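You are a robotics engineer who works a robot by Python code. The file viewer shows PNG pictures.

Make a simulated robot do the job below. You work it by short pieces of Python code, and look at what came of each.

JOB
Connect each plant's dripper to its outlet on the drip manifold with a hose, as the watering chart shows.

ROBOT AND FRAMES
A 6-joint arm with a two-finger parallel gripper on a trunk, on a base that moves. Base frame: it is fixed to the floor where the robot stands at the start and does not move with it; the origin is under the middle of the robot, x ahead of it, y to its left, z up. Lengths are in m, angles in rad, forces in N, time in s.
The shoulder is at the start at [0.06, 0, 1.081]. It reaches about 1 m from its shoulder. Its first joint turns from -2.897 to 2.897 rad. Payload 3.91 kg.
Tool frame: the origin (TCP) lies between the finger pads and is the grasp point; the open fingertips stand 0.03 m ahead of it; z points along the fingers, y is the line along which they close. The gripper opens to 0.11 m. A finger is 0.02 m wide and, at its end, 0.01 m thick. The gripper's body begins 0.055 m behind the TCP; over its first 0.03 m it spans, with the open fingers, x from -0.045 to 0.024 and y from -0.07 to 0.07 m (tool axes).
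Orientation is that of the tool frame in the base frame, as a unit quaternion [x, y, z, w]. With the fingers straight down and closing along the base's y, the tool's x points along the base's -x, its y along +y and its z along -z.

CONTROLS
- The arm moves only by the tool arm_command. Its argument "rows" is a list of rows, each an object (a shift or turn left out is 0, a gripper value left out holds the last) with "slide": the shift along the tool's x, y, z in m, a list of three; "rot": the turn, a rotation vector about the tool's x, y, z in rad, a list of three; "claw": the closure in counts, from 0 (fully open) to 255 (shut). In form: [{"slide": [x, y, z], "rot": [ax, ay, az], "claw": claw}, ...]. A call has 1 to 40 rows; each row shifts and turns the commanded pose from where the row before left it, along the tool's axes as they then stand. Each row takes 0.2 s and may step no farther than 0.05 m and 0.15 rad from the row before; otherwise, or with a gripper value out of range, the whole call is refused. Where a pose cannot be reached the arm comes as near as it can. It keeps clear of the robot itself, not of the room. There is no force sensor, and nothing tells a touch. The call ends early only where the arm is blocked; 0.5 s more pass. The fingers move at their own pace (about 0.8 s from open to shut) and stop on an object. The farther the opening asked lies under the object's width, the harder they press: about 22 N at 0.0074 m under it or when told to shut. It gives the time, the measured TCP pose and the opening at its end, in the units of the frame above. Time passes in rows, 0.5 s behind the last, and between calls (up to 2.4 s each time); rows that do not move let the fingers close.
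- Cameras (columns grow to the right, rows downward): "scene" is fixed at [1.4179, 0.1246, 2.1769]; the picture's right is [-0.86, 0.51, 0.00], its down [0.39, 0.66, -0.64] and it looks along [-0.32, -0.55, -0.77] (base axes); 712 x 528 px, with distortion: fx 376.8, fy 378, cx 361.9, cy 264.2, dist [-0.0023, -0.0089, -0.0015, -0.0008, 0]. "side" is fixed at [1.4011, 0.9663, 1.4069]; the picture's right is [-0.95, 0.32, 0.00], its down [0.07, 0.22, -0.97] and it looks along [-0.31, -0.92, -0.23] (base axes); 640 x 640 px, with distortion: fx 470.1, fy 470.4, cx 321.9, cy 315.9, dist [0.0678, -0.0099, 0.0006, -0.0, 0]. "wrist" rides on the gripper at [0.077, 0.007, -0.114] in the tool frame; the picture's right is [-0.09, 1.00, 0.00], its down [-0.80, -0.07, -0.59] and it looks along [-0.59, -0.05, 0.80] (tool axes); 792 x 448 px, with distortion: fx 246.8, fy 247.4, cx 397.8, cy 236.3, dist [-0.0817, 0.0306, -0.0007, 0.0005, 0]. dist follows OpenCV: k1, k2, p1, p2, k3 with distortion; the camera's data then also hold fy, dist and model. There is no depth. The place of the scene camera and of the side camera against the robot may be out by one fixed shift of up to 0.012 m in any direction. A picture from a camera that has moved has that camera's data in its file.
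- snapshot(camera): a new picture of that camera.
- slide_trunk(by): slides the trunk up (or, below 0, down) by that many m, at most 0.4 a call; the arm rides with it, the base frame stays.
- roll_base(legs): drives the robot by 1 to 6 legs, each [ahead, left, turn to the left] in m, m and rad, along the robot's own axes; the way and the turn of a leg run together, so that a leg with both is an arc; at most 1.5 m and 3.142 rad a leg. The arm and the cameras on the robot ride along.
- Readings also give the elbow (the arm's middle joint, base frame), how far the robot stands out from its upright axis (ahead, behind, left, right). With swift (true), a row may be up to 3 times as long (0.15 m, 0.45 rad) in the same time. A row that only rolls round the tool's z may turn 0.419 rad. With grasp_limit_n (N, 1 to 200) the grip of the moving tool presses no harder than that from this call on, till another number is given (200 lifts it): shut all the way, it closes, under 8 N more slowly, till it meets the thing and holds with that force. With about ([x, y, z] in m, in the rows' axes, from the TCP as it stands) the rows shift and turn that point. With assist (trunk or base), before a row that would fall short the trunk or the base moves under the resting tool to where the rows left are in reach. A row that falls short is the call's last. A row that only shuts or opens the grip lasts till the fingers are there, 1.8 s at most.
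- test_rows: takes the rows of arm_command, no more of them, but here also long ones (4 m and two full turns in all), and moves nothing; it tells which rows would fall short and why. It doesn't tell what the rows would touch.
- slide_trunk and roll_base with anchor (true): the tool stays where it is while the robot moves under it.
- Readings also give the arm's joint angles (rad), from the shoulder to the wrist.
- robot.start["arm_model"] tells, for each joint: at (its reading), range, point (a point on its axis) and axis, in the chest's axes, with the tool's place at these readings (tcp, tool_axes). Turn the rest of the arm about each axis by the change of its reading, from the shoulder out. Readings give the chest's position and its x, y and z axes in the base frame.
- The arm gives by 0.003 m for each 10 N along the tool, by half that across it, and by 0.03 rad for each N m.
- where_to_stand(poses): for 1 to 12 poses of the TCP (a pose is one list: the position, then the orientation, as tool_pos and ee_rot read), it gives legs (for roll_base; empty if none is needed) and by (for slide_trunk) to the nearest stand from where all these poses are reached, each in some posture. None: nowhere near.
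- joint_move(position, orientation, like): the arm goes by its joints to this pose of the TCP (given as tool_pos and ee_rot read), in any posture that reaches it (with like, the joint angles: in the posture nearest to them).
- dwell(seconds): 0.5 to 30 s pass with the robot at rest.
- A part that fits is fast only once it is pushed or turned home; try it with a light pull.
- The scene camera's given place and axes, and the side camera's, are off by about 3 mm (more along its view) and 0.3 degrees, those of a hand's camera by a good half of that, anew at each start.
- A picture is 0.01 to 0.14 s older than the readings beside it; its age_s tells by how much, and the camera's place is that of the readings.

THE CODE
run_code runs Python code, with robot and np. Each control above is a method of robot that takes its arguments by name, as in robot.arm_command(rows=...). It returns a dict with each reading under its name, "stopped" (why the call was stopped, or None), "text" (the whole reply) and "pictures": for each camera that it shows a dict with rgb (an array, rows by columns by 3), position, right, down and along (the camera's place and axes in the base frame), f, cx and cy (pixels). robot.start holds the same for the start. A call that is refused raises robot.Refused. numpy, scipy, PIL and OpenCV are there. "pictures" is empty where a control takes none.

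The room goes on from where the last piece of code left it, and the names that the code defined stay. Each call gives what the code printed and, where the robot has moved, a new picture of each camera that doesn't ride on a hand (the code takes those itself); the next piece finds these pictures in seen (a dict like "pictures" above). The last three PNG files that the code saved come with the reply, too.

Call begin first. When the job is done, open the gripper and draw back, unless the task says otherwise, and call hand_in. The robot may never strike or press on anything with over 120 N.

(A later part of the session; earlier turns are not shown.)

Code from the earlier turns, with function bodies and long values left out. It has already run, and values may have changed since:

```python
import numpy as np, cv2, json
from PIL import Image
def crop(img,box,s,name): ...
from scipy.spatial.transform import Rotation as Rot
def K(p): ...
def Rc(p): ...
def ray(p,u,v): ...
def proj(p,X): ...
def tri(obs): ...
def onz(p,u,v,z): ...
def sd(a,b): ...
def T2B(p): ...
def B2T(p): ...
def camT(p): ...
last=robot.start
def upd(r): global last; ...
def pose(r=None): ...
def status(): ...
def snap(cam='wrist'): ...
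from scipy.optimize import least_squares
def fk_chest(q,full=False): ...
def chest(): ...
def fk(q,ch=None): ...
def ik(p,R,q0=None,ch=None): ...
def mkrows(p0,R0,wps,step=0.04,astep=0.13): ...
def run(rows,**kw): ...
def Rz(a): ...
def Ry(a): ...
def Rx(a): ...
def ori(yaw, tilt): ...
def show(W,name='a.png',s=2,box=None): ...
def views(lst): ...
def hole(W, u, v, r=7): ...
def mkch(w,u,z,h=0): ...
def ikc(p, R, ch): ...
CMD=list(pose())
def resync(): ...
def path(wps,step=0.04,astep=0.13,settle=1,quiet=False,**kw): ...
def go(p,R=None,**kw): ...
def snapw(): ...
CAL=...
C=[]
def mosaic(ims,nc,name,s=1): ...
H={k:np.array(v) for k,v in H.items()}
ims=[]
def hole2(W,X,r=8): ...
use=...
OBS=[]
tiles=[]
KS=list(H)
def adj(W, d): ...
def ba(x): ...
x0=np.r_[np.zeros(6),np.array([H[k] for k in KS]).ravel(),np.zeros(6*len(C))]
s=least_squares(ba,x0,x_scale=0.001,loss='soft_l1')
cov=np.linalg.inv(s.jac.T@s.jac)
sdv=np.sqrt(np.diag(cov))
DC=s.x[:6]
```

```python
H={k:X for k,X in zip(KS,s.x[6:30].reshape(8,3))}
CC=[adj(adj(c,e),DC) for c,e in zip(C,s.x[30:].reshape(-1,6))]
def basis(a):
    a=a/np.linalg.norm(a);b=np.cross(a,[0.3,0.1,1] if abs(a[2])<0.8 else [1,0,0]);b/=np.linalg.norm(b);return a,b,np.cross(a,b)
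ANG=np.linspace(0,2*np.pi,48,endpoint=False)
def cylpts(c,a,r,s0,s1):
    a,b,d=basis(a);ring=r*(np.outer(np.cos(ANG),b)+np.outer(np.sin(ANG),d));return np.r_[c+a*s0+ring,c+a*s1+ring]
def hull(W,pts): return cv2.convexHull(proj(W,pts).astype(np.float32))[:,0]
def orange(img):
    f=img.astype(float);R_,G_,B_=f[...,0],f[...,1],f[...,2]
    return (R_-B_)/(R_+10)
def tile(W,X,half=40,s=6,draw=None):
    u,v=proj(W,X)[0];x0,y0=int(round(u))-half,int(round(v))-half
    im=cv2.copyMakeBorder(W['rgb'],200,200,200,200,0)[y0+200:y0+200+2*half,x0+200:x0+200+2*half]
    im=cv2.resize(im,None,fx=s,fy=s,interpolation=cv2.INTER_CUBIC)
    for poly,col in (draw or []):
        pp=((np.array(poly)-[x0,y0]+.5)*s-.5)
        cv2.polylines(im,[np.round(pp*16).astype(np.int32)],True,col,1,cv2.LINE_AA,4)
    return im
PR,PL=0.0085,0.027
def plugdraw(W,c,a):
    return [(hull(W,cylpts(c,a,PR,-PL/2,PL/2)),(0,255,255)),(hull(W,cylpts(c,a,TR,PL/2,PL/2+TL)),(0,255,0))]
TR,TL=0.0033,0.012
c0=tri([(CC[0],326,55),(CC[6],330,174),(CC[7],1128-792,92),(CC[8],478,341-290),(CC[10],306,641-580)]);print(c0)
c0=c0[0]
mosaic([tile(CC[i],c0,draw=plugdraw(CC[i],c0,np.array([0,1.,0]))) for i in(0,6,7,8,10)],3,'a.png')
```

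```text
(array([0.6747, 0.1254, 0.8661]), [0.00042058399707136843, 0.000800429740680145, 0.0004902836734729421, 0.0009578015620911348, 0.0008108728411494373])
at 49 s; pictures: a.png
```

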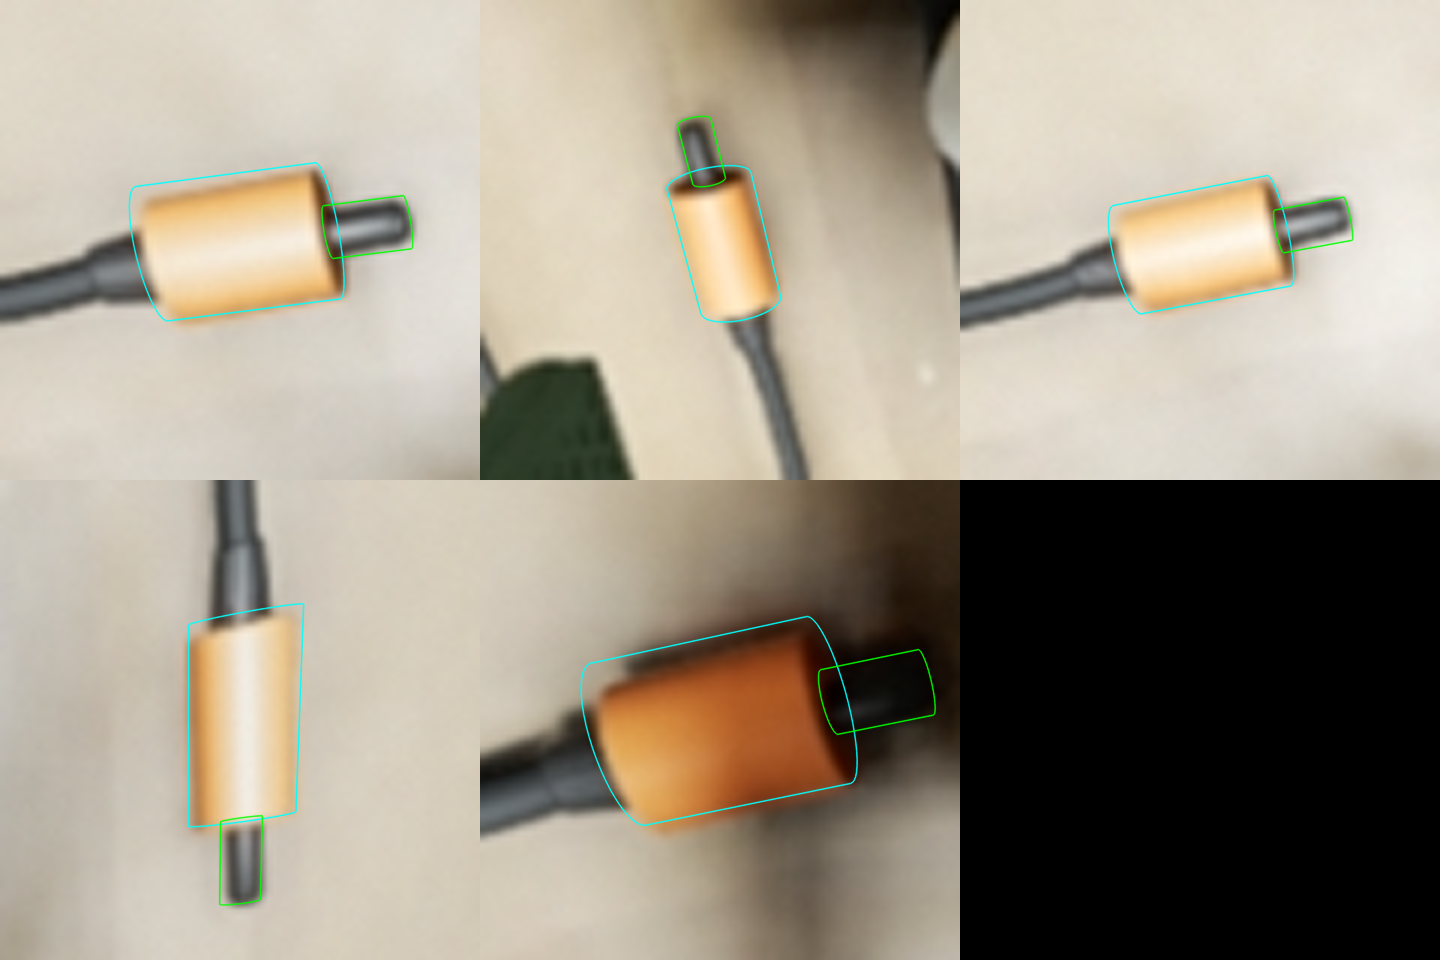

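```python
from scipy.ndimage import map_coordinates
def lab(W):
    if 'lab' not in W:
        L=cv2.cvtColor(W['rgb'].astype(np.float32)/255,cv2.COLOR_RGB2Lab);L[...,0]*=0.6;W['lab']=L
    return W['lab']
def sdist(poly,pts):
    # signed distance to convex polygon (neg inside)
    c=poly.mean(0);e=np.roll(poly,-1,0)-poly;l=np.linalg.norm(e,axis=1);k=l>1e-6;n=np.c_[e[k,1],-e[k,0]]/l[k,None];p=poly[k]
    n*=np.sign(((p-c)*n).sum(1))[:,None]
    return (pts@n.T-(p*n).sum(1)).max(1)
def hullp(W,pts):
    uv=proj(W,pts);return uv[cv2.convexHull(uv.astype(np.float32),returnPoints=False)[:,0]]
def samples(poly,ds=1.0):
    pp=np.r_[poly,poly[:1]];l=np.r_[0,np.cumsum(np.linalg.norm(np.diff(pp,axis=0),axis=1))];t=np.arange(0,l[-1],ds)
    f=lambda t:np.c_[np.interp(t%l[-1],l,pp[:,0]),np.interp(t%l[-1],l,pp[:,1])]
    p=f(t);e=f(t+.7)-f(t-.7);n=np.c_[e[:,1],-e[:,0]];n/=np.linalg.norm(n,axis=1)[:,None];n*=np.sign(((p-poly.mean(0))*n).sum(1))[:,None];return p,n
def edges(W,p,n,rng=2.5,thr=2.0):
    L=lab(W);t=np.arange(-rng-.5,rng+.51,.25);xy=p[:,None]+n[:,None]*t[None,:,None]
    v=np.stack([map_coordinates(L[...,c],[xy[...,1],xy[...,0]],order=1,mode='nearest') for c in range(3)],-1)
    g=np.linalg.norm(v[:,4:]-v[:,:-4],axis=-1);tt=t[2:-2]
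    gw=g*np.exp(-.5*(tt/(rng*1.0))**2);j=gw.argmax(1);out=[];ok=[]
    for i in range(len(p)):
        a,b=max(0,j[i]-4),min(len(tt),j[i]+5);w=np.clip(g[i,a:b]-.6*g[i,j[i]],0,None)+1e-9
        out.append(p[i]+n[i]*(w@tt[a:b])/w.sum());ok.append(g[i,j[i]]>thr and 0<j[i]<len(tt)-1)
    return np.array(out),np.array(ok)
def parts(W,c,a,dims):
    r,L,tr,tl=dims
    return hullp(W,cylpts(c,a,r,-L/2,L/2)),hullp(W,np.r_[cylpts(c,a,tr,L/2,L/2+tl-.001),cylpts(c,a,tr-.001,L/2,L/2+tl)]),hullp(W,cylpts(c,a,.0045,-L/2-.012,-L/2))
def plugedges(W,c,a,dims,rng,mask=None):
    A,B,F=parts(W,c,a,dims);out=[]
    p,n=samples(A);k=(sdist(B,p)>1)&(sdist(F,p)>1)
    if mask is not None:k&=mask(p)
    e,ok=edges(W,p[k],n[k],rng);out.append(e[ok])
    p,n=samples(B);k=sdist(A,p)>1.5
    if mask is not None:k&=mask(p)
    if k.any():
        e,ok=edges(W,p[k],n[k],rng);out.append(e[ok])
    else: out.append(np.zeros((0,2)))
    return out
def dirv(yaw,el): return np.array([np.cos(el)*np.cos(yaw),np.cos(el)*np.sin(yaw),np.sin(el)])
def fit(Ws,x0,model,prior=None,rngs=(3,2.5,2,1.5),mask=None):
    x=np.array(x0,float)
    for rng in rngs:
        E=[plugedges(W,*model(x),rng,mask) for W in Ws]
        def f(x):
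            res=[]
            for W,e in zip(Ws,E):
                A,B,F=parts(W,*model(x));res+=[sdist(A,e[0]),sdist(B,e[1])]
            res=np.concatenate(res)/0.4
            return np.r_[res,prior(x)] if prior else res
        s=least_squares(f,x,loss='soft_l1',x_scale=0.001,diff_step=None);x=s.x
    return x,float(np.sqrt(np.mean(s.fun**2))*0.4),E
Ws=[CC[i] for i in(0,6,7,8)]
mod=lambda x:(x[:3],dirv(x[3]*30,x[4]*30),x[5:9])
x,e,E=fit(Ws,np.r_[c0,np.pi/2/30,0,.008,.026,.003,.012],mod);print(x,x[3]*30,x[4]*30,e)
DIMS=x[5:9]
def pdraw(W,c,a,dims=None):
    A,B,F=parts(W,c,a,DIMS if dims is None else dims);return [(A,(0,255,255)),(B,(0,255,0))]
mosaic([tile(CC[i],c0,draw=pdraw(CC[i],*mod(x))) for i in(0,6,7,8,10)],3,'a.png')
```

```text
[0.6755 0.1267 0.8692 0.0536 0.0002 0.0079 0.0252 0.0028 0.0121] 1.6078164802652775 0.004835118272878329 0.23542131886316794
at 49 s; pictures: a.png
```

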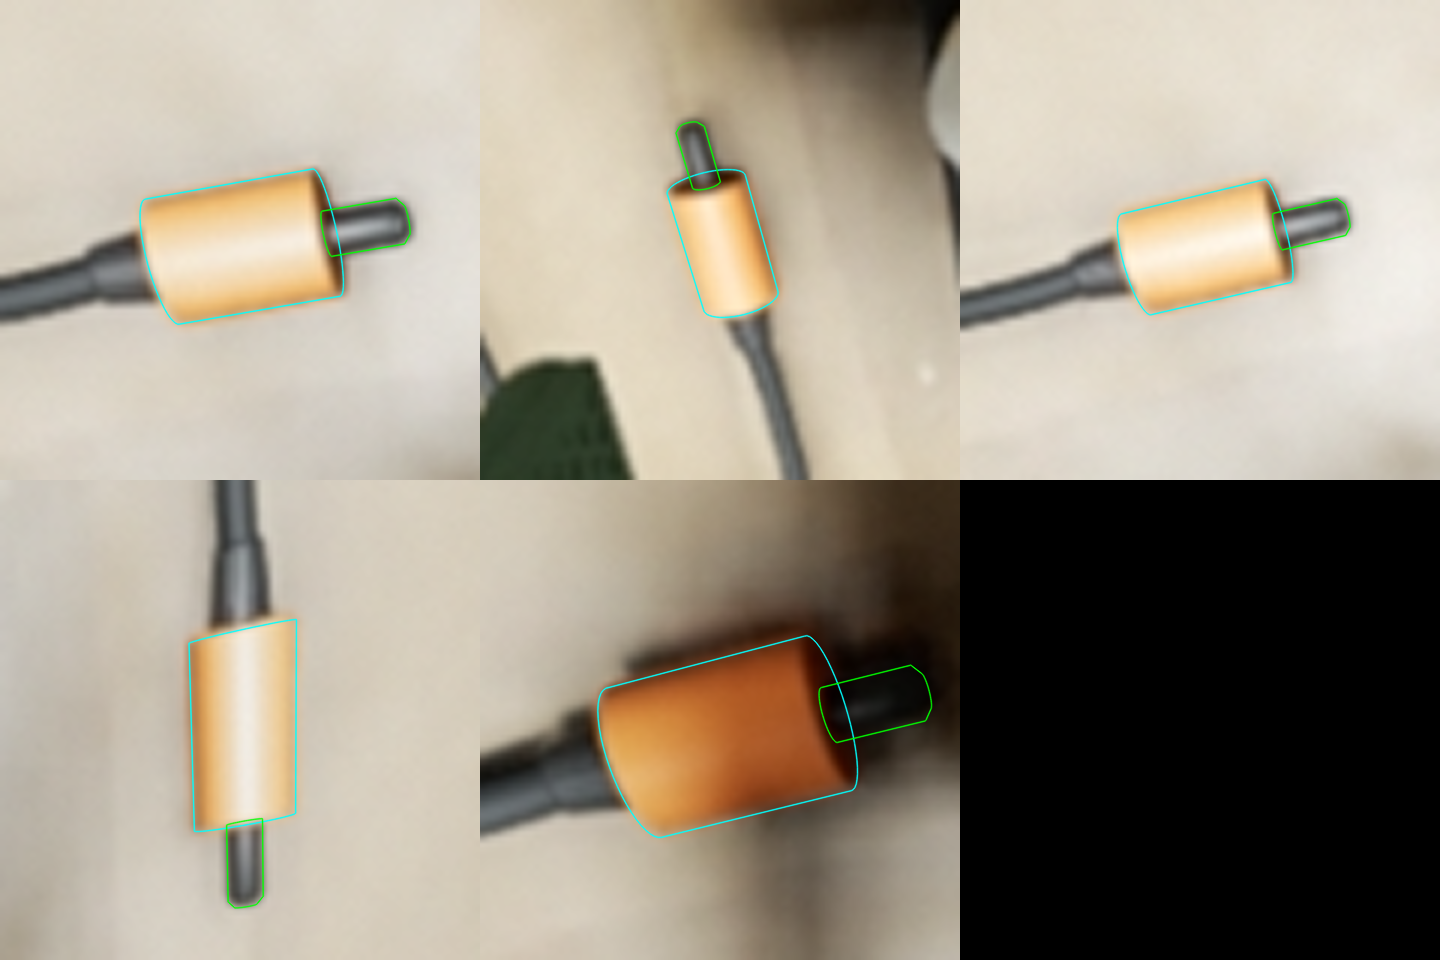

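```python
import time
DIMS=np.array([0.008,0.0252,0.0028,0.0121]);ZP=0.869
def upd(r):
    global last
    if 'tool_pos' in r: last=r
    head=[l for l in r['text'].split('\n') if l.split(':')[0] not in r]
    if r.get('stopped') or head: print('NOTE',r.get('stopped'),head)
    return r
def claw(gap,n=1,**kw):
    c=int(round(np.clip(255*(1-gap/0.11),0,255)))
    upd(robot.arm_command(rows=[{'claw':c}]+[{'slide':[0,0,0]}]*n,**kw));print('  claw',c,'gap',last['finger_gap'])
def snapw():
    W=adj(snap(),DC);W['tool']=pose();W['cmd']=(CMD[0].copy(),CMD[1].copy());W['q']=list(last['joint angles']);W['ch']=chest();return W
# camera in the tool frame (mean over views), corrected
ps=[];Rs=[]
for c in C:
    p,R=c['tool'];a=adj(c,DC);ps.append(R.T@(a['position']-p));Rs.append(R.T@Rc(a).T)
pc=np.mean(ps,0);Rcm=Rot.from_matrix(Rs).mean().as_matrix();print(pc,np.std(ps,0),Rcm.T)
def camtool(W):
    q=dict(W);q['position']=pc.copy();q['right'],q['down'],q['along']=Rcm.T;return q
def toolof(W):
    R=Rc(W).T@Rcm.T;return W['position']-R@pc,R
go([0.70,0.15,1.02],ori(0,20))
claw(0.04)
go([0.675,0.10,0.96],ori(-90,-45),settle=2)
W=snapw();Wt=camtool(W)
def fingerdraw(Wt,gap):
    out=[]
    for sg in(-1,1):
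        y=sg*gap/2
        out.append((proj(Wt,[[.01,y,-.03],[.01,y,.03],[-.01,y,.03],[-.01,y,-.03]]),(255,0,255)))
        out.append((proj(Wt,[[.01,y,.03],[.01,y+sg*.01,.03],[.01,y+sg*.01,0]]),(255,255,0)))
    return out
show(W,'a.png')
Image.fromarray(tile(Wt,[0,0,0.01],70,7,fingerdraw(Wt,last['finger_gap']))).save('b.png')
```

```text
[ 0.075   0.0085 -0.1147] [0.0005 0.0009 0.0005] [[-0.089   0.996   0.0008]
 [-0.8013 -0.0711 -0.594 ]
 [-0.5916 -0.0535  0.8045]]
  err [ 0.1  2.3 -0.4] [-2.  -5.1 -0.5] q [-0.234, 0.447, 0.0, 1.196, -0.089, 1.155, 0.255] gap 0.1102
  claw 162 gap 0.0406
  err [-1.   0.3 -1.9] [ 0.  -1.6  6.6] q [0.176, 0.642, 0.0, 1.063, 0.771, 1.602, 1.347] gap 0.0406
at 55 s; pictures: scene, side, a.png, b.png
```

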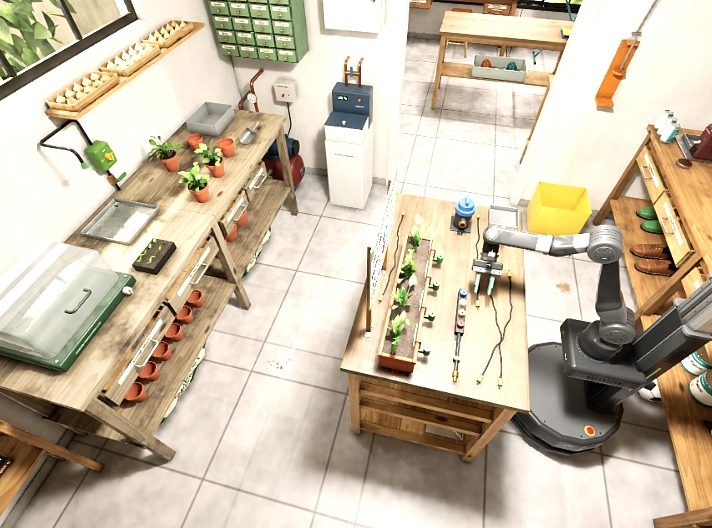

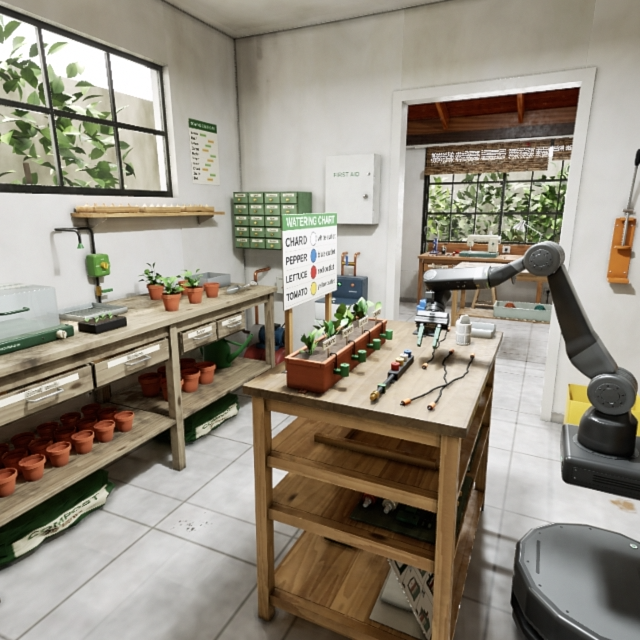

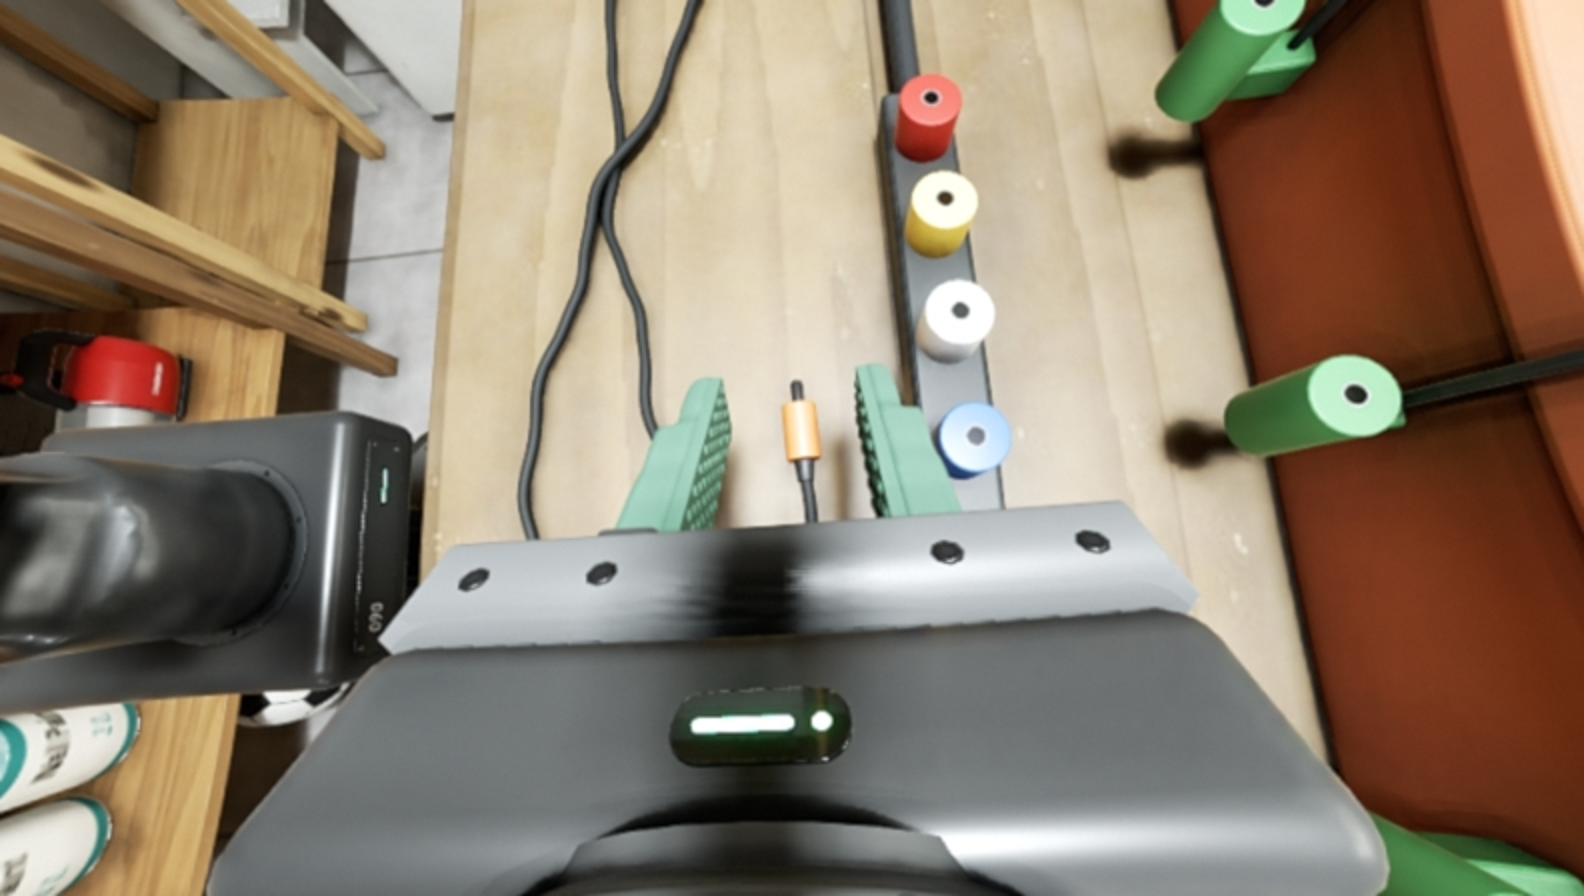

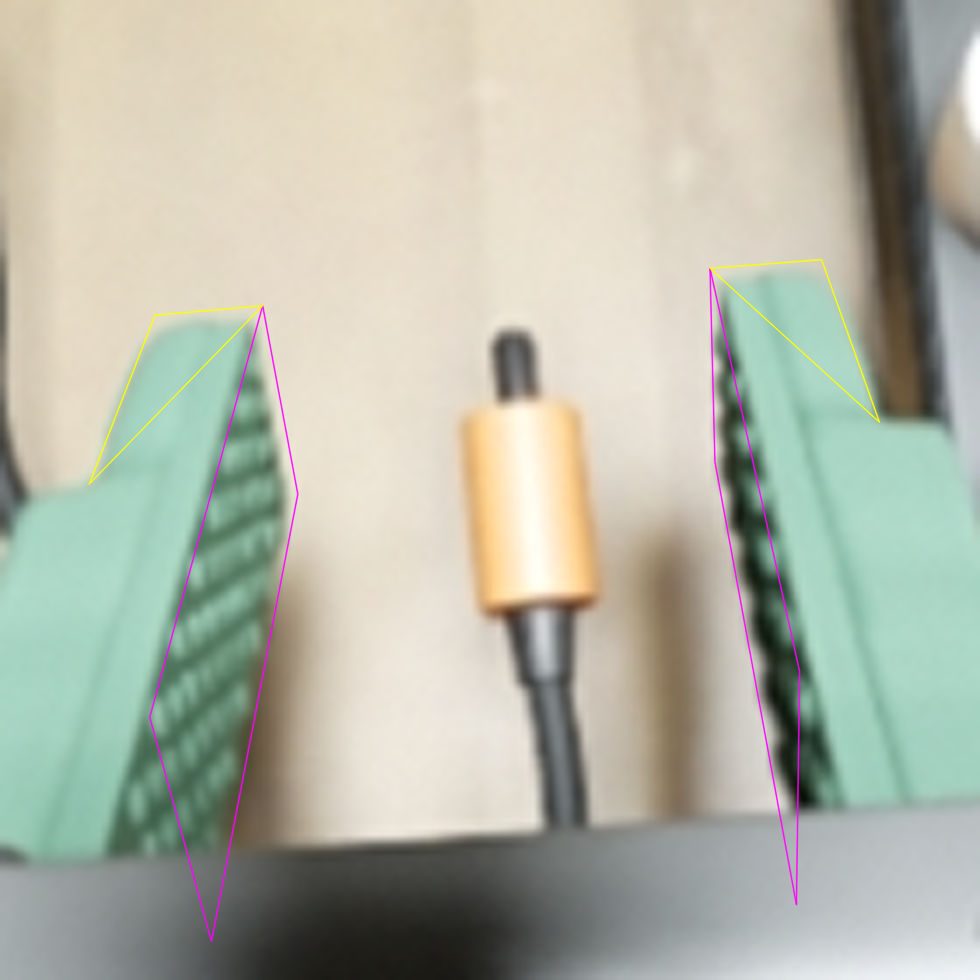

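```python
def refine(W,keys,verbose=True):
    obs=[]
    for k in keys.split():
        uv=hole2(W,H[k])
        if uv is not None and np.linalg.norm(np.array(uv)-proj(W,H[k])[0])<5: obs.append((k,uv))
    def f(e):
        c=adj(W,e);return np.r_[np.concatenate([(proj(c,H[k])[0]-uv)/0.2 for k,uv in obs]),e/[.0008,.0008,.0008,.002,.002,.002]]
    s=least_squares(f,np.zeros(6),x_scale=0.001,loss='soft_l1')
    if verbose: print('  refine',[k for k,_ in obs],np.round(s.x*1000,1),'res',np.round(np.abs(s.fun[:-6]).max()*.2,2))
    return adj(W,s.x)
def locate(W,c,yaw,z=None,rngs=(5,4,3,2,1.5),mask=None):
    z=ZP if z is None else z
    mod=lambda x:(np.array([x[0],x[1],z]),dirv(x[2]*30,0),DIMS)
    x,e,E=fit([W],[c[0],c[1],np.radians(yaw)/30],mod,rngs=rngs,mask=mask)
    c,a,_=mod(x);print('  plug',c,'yaw',round(np.degrees(x[2]*30),1),'rms',round(e,2));return c,np.degrees(x[2]*30)
TILT=45
def grasp_pose(c,yaw,a0=0.003,n0=0.0005,t=None):
    R=ori(yaw+180,-(t or TILT));a=dirv(np.radians(yaw),0)
    return np.array(c)+a*a0+[0,0,n0]-0.03*R[:,2],R
W=refine(W,'blue wh yel red let');print(toolof(W)[0]-CMD[0])
c,yaw=locate(W,[0.6755,0.1267],92)
p,R=grasp_pose(c,yaw)
claw(0.034)
go(p+[0,0,0.02],R,settle=2)
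W=refine(snapw(),'blue wh yel red');print(toolof(W)[0]-CMD[0])
c,yaw=locate(W,c,yaw)
show(W,'a.png');Image.fromarray(tile(W,c,60,7,pdraw(W,c,dirv(np.radians(yaw),0)))).save('b.png')
```

```text
refine ['blue', 'wh', 'yel', 'red', 'let'] [ 1.3  0.4 -0.5  2.   0.   0.2] res 0.27
[ 0.0005  0.0013 -0.002 ]
  plug [0.6753 0.1266 0.869 ] yaw 92.3 rms 0.15
  claw 176 gap 0.0348
  err [ 0.7 -0.3 -2.2] [ 1.6 -2.2  6.3] q [0.161, 0.7, 0.0, 1.11, 0.766, 1.541, 1.257] gap 0.0348
  refine ['blue', 'wh', 'yel'] [-0.1 -1.8 -0.4  1.8  0.2  0.8] res 0.13
[ 0.0007  0.0004 -0.0013]
  plug [0.6752 0.1265 0.869 ] yaw 92.3 rms 0.25
at 57 s; pictures: scene, side, a.png, b.png
```

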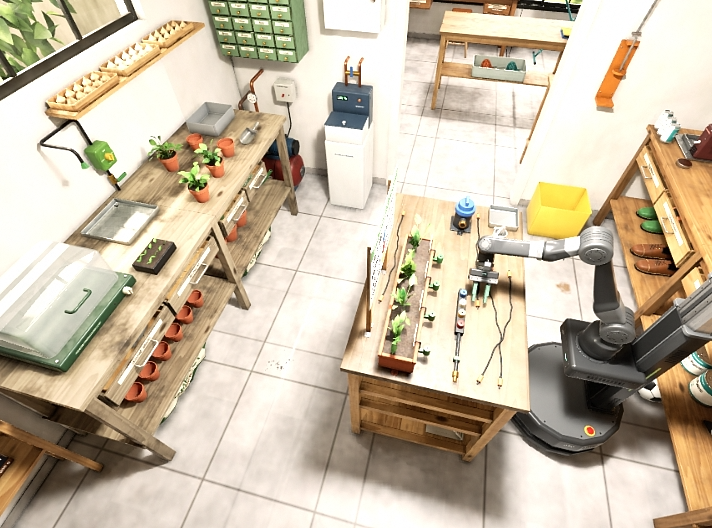

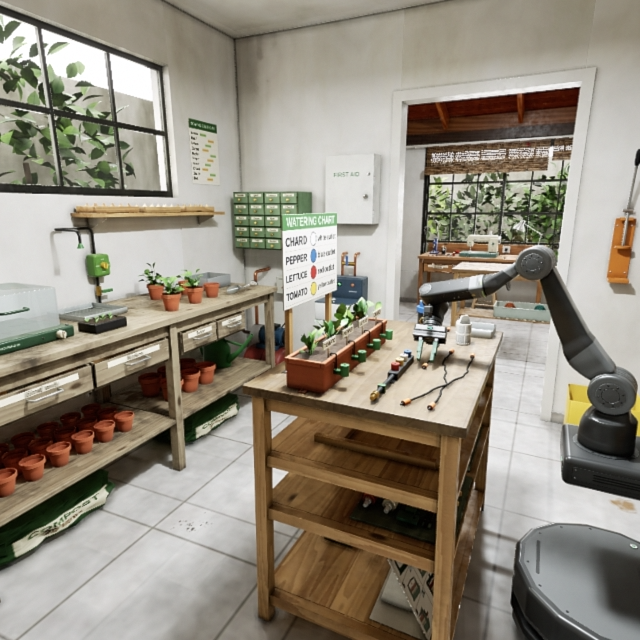

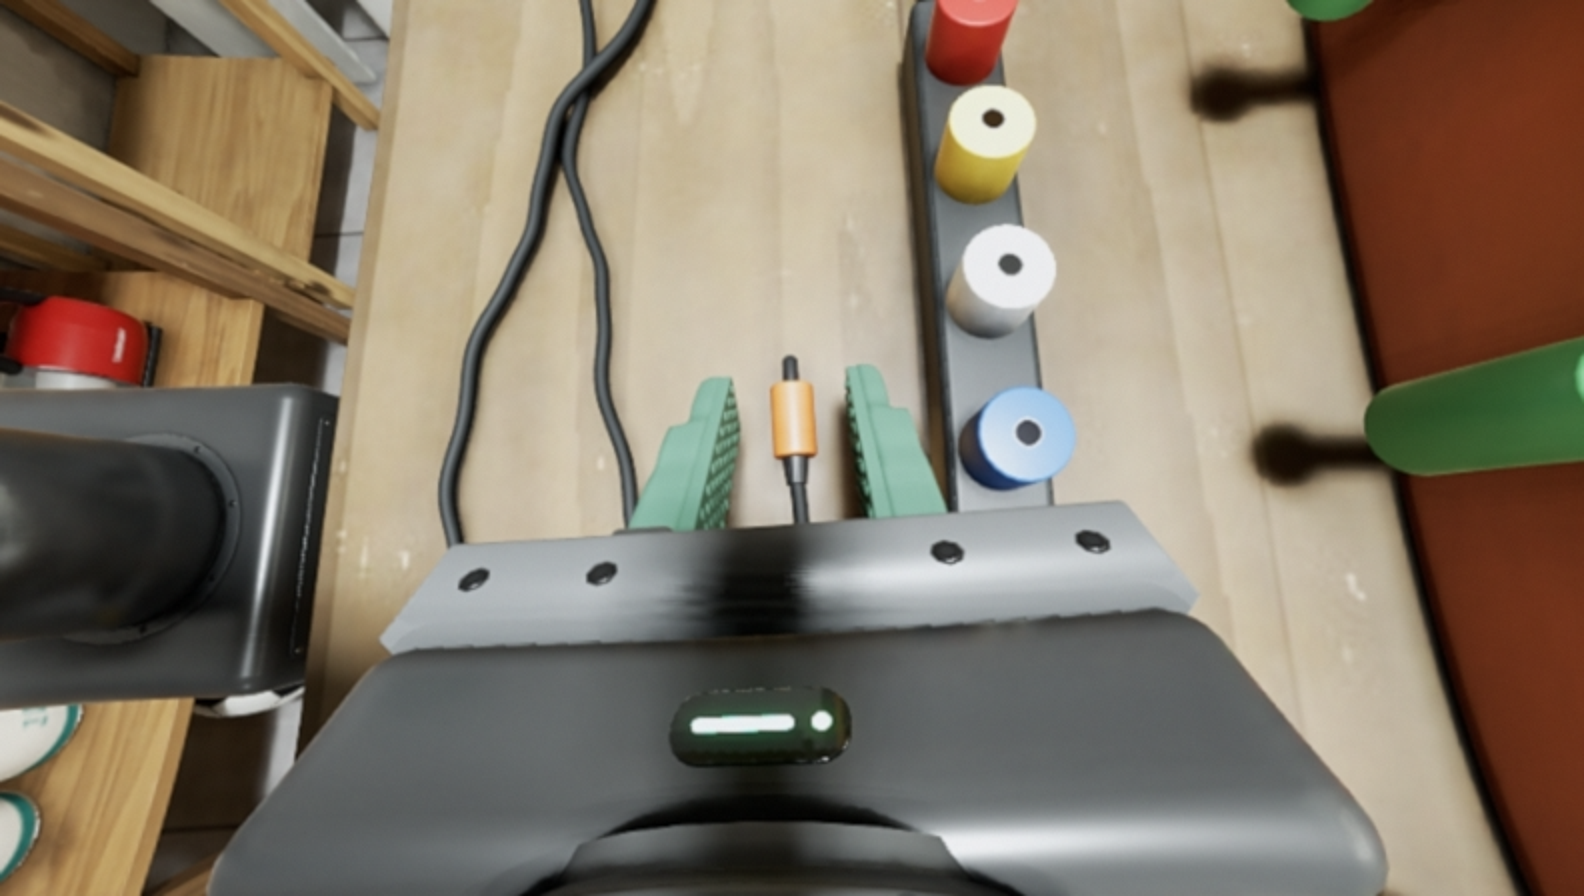

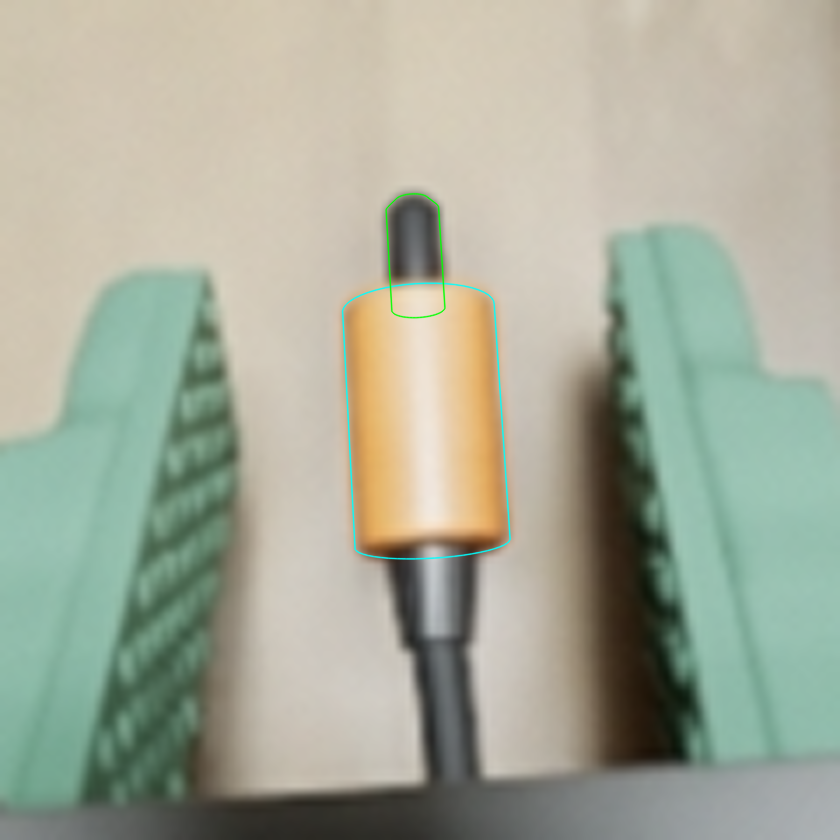

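```python
def absorb(W):
    p,R=toolof(W);CMD[0]=CMD[0]+(p-W['cmd'][0]);CMD[1]=R@W['cmd'][1].T@CMD[1]
absorb(W)
p,R=grasp_pose(c,yaw)
go(p,R,step=0.007,settle=2)
W=refine(snapw(),'blue wh yel red');print(toolof(W)[0]-CMD[0])
c,yaw=locate(W,c,yaw)
tp,tR=toolof(W);hc=tR.T@(c-tp);ha=tR.T@dirv(np.radians(yaw),0);print('in hand',hc,ha)
t1=tile(W,c,40,7,pdraw(W,c,dirv(np.radians(yaw),0)))
claw(0.0,2)
W=refine(snapw(),'blue wh yel red');print(toolof(W)[0]-CMD[0])
t2=tile(camtool(W),hc,40,7,pdraw(camtool(W),hc,ha))
go(CMD[0]+[0,0,0.04],step=0.015,settle=1)
W=snapw()
t3=tile(camtool(W),hc,40,7,pdraw(camtool(W),hc,ha))
mosaic([t1,t2,t3],3,'a.png')
```

```text
err [ 1.7  0.6 -0.2] [-1.  -1.6  1.8] q [0.159, 0.723, 0.0, 1.129, 0.768, 1.51, 1.229] gap 0.0348
  refine ['blue', 'wh', 'yel'] [ 0.2 -0.   0.3  0.5  0.2  1.3] res 0.1
[0.0011 0.0005 0.    ]
  plug [0.675  0.1264 0.869 ] yaw 92.1 rms 0.31
in hand [-0.0029 -0.0013  0.0278] [0.7064 0.0059 0.7077]
  claw 255 gap 0.0146
  refine ['blue', 'wh', 'yel'] [-0.3  0.1 -0.6  1.3  0.1  1. ] res 0.11
[0.0008 0.0002 0.0002]
  err [-0.8  2.4  0.4] [-0.5 -3.3 -5.7] q [0.159, 0.67, 0.0, 1.094, 0.768, 1.566, 1.295] gap 0.0146
at 61 s; pictures: scene, side, a.png
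```

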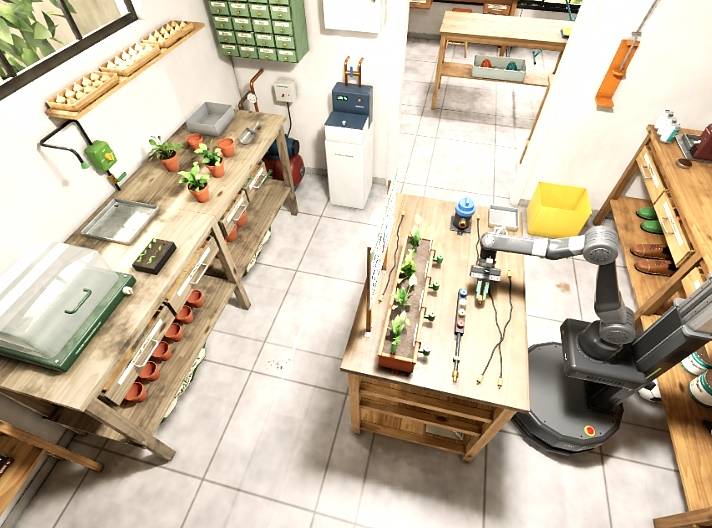

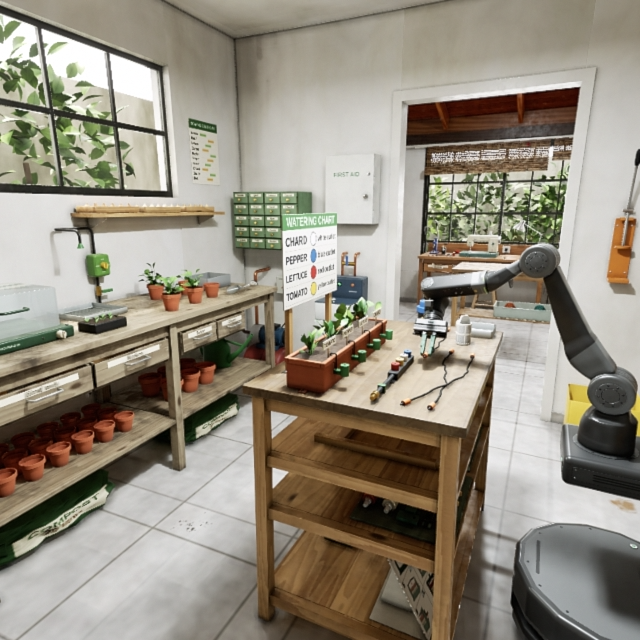

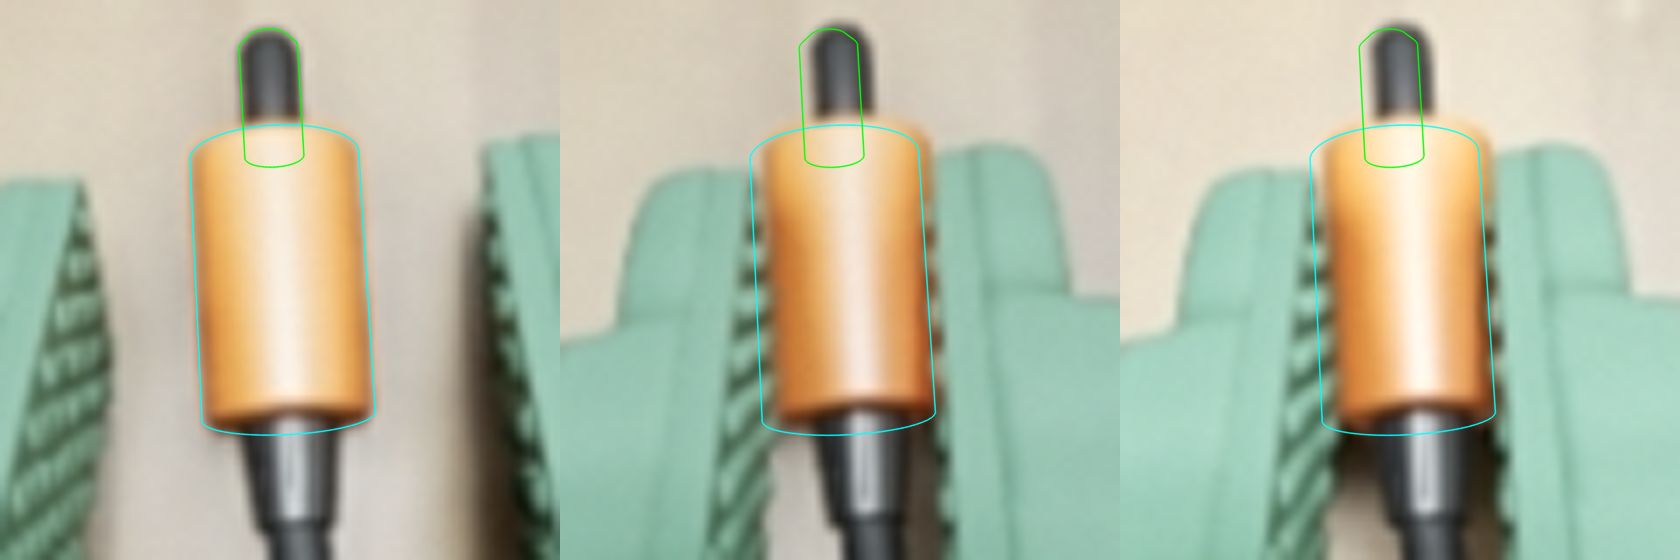

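```python
def inhand(W,hc0,ha0,sn=0.0004,sp=0.02,rngs=(3,2.5,2,1.5),mask=None,name=None):
    Wt=camtool(W);ph0=np.arctan2(ha0[2],ha0[0]);n0=np.array([np.sin(ph0),0,-np.cos(ph0)])
    def mod(x):
        ph=x[3]*30;a=np.array([np.cos(ph),x[4]*30,np.sin(ph)]);return x[:3],a/np.linalg.norm(a),DIMS
    prior=lambda x:np.array([(x[:3]-hc0)@n0/sn,(x[3]*30-ph0)/sp,x[4]*30/0.01])*3
    x,e,E=fit([Wt],np.r_[hc0[0],0,hc0[2],ph0/30,0],mod,prior,rngs,mask)
    c,a,_=mod(x);print('  inhand',np.round(c*1000,1),'pitch',round(np.degrees(x[3]*30),1),'side',round(np.degrees(x[4]*30),1),'dn',round((c-hc0)@n0*1000,2),'tip',np.round((c+a*(DIMS[1]/2+DIMS[3]))*1000,1),'rms',round(e,2))
    return c,a
hc0,ha0=hc.copy(),ha.copy()
hc,ha=inhand(W,hc0,ha0)
_=inhand(W,hc0,ha0,sn=0.01,sp=0.3)
def checkpath(wps,q=None):
    q=np.array(last['joint angles']);p,R=CMD[0],CMD[1]
    for p1,R1 in [w[:2] for w in wps]:
        rv=Rot.from_matrix(R.T@R1).as_rotvec();mx=0;m6=9;mq=0
        for t in np.linspace(0,1,9)[1:]:
            q1,e=ik(p+(np.array(p1)-p)*t,R@Rot.from_rotvec(rv*t).as_matrix(),q);mx=max(mx,e);m6=min(m6,q1[5]);mq=max(mq,q1[5]);q=q1
        p,R=np.array(p1,float),R1;print('  chk',np.round(p,3),np.round(q,2),'err',round(mx,4),'j6',round(m6,2),round(mq,2))
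wps=[([0.69,0.13,0.98],ori(-90,-25)),([0.77,0.14,1.03],ori(-70,10)),([0.79,0.2,1.03],ori(-35,35)),([0.82,0.26,1.01],ori(0,45))]
checkpath(wps)
path(wps[:2],step=0.02,astep=0.1)
W=snapw();show(W,'a.png')
```

```text
inhand [-4.  -0.4 31.7] pitch 45.3 side 0.7 dn -3.54 tip [13.4 -0.1 49.3] rms 1.03
  inhand [-5.7 -0.7 35.5] pitch 44.2 side 0.8 dn -7.41 tip [12.  -0.3 52.8] rms 0.41
  chk [0.69 0.13 0.98] [-0.01  0.6   0.    1.    0.44  1.54  1.56] err 0.0 j6 1.54 1.56
  chk [0.77 0.14 1.03] [-0.22  0.78  0.    0.62 -0.18  1.71  1.41] err 0.0 j6 1.57 1.71
  chk [0.79 0.2  1.03] [-0.38  0.67  0.    0.97 -0.54  1.19  1.12] err 0.0 j6 1.19 1.65
  chk [0.82 0.26 1.01] [-0.39  0.64  0.    1.12 -0.44  0.68  0.63] err 0.0 j6 0.68 1.13
  err [0.3 1.  0.1] [ 1.   2.3 -6.1] q [-0.22, 0.778, 0.0, 0.628, -0.175, 1.71, 1.419] gap 0.0146
at 64 s; pictures: scene, side, a.png
```

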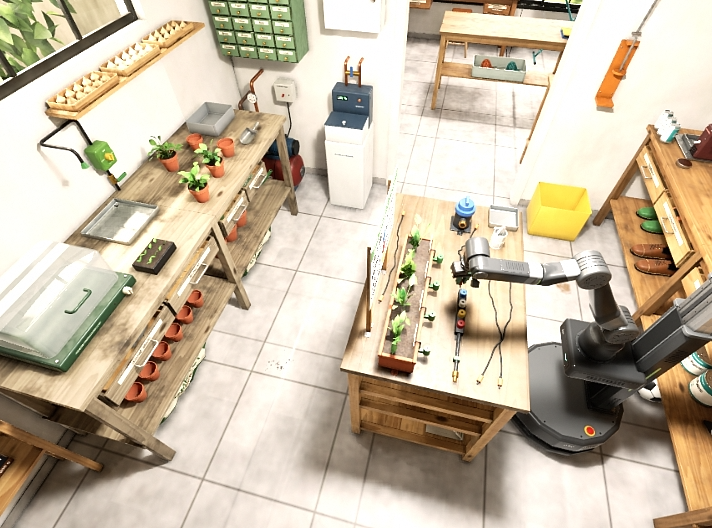

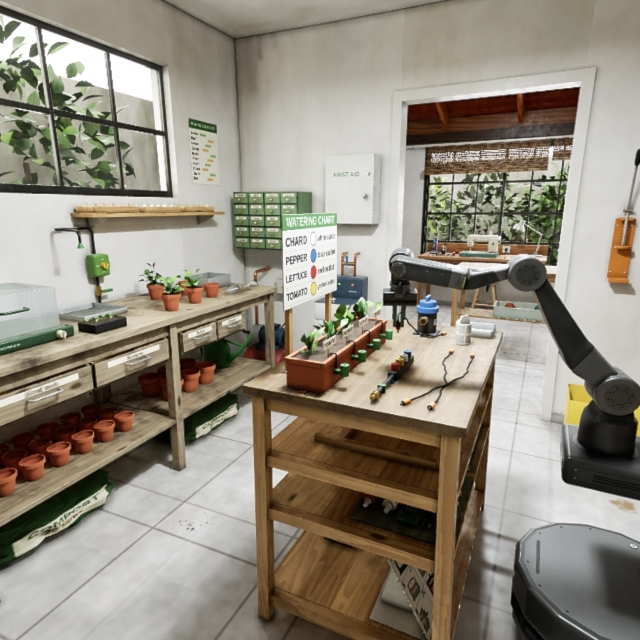

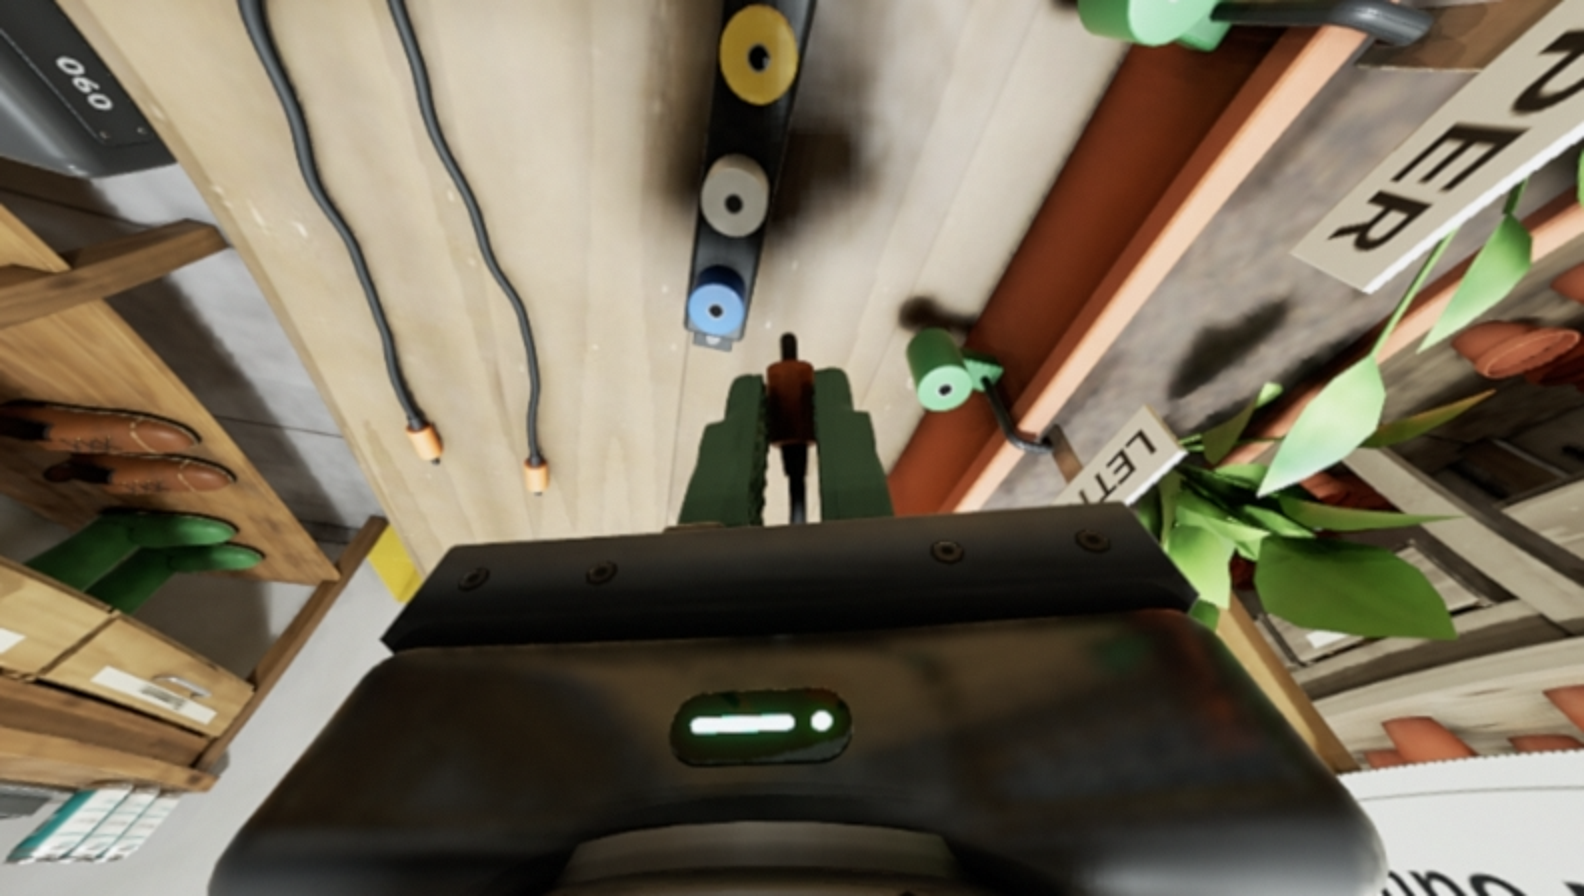

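```python
path(wps[2:],step=0.02,astep=0.1,settle=3)
W=snapw();show(W,'a.png')
def fixed(name='b.png',box_s=(350,190,540,410),box_d=(270,270,510,430),ss=4,sd_=5):
    S=snap('scene');D=snap('side')
    a=Image.fromarray(S['rgb']).crop(box_s);a=a.resize((a.width*ss,a.height*ss),Image.BICUBIC)
    b=Image.fromarray(D['rgb']).crop(box_d);b=b.resize((b.width*sd_,b.height*sd_),Image.BICUBIC)
    M=Image.new('RGB',(a.width+b.width,max(a.height,b.height)));M.paste(a,(0,0));M.paste(b,(a.width,0));M.save(name);return S,D
S,D=fixed()
```

```text
err [ 1.7 -0.1 -0.9] [-3.6 -1.5  1.1] q [-0.391, 0.635, 0.0, 1.134, -0.452, 0.672, 0.642] gap 0.0146
at 71 s; pictures: scene, side, a.png, b.png
```

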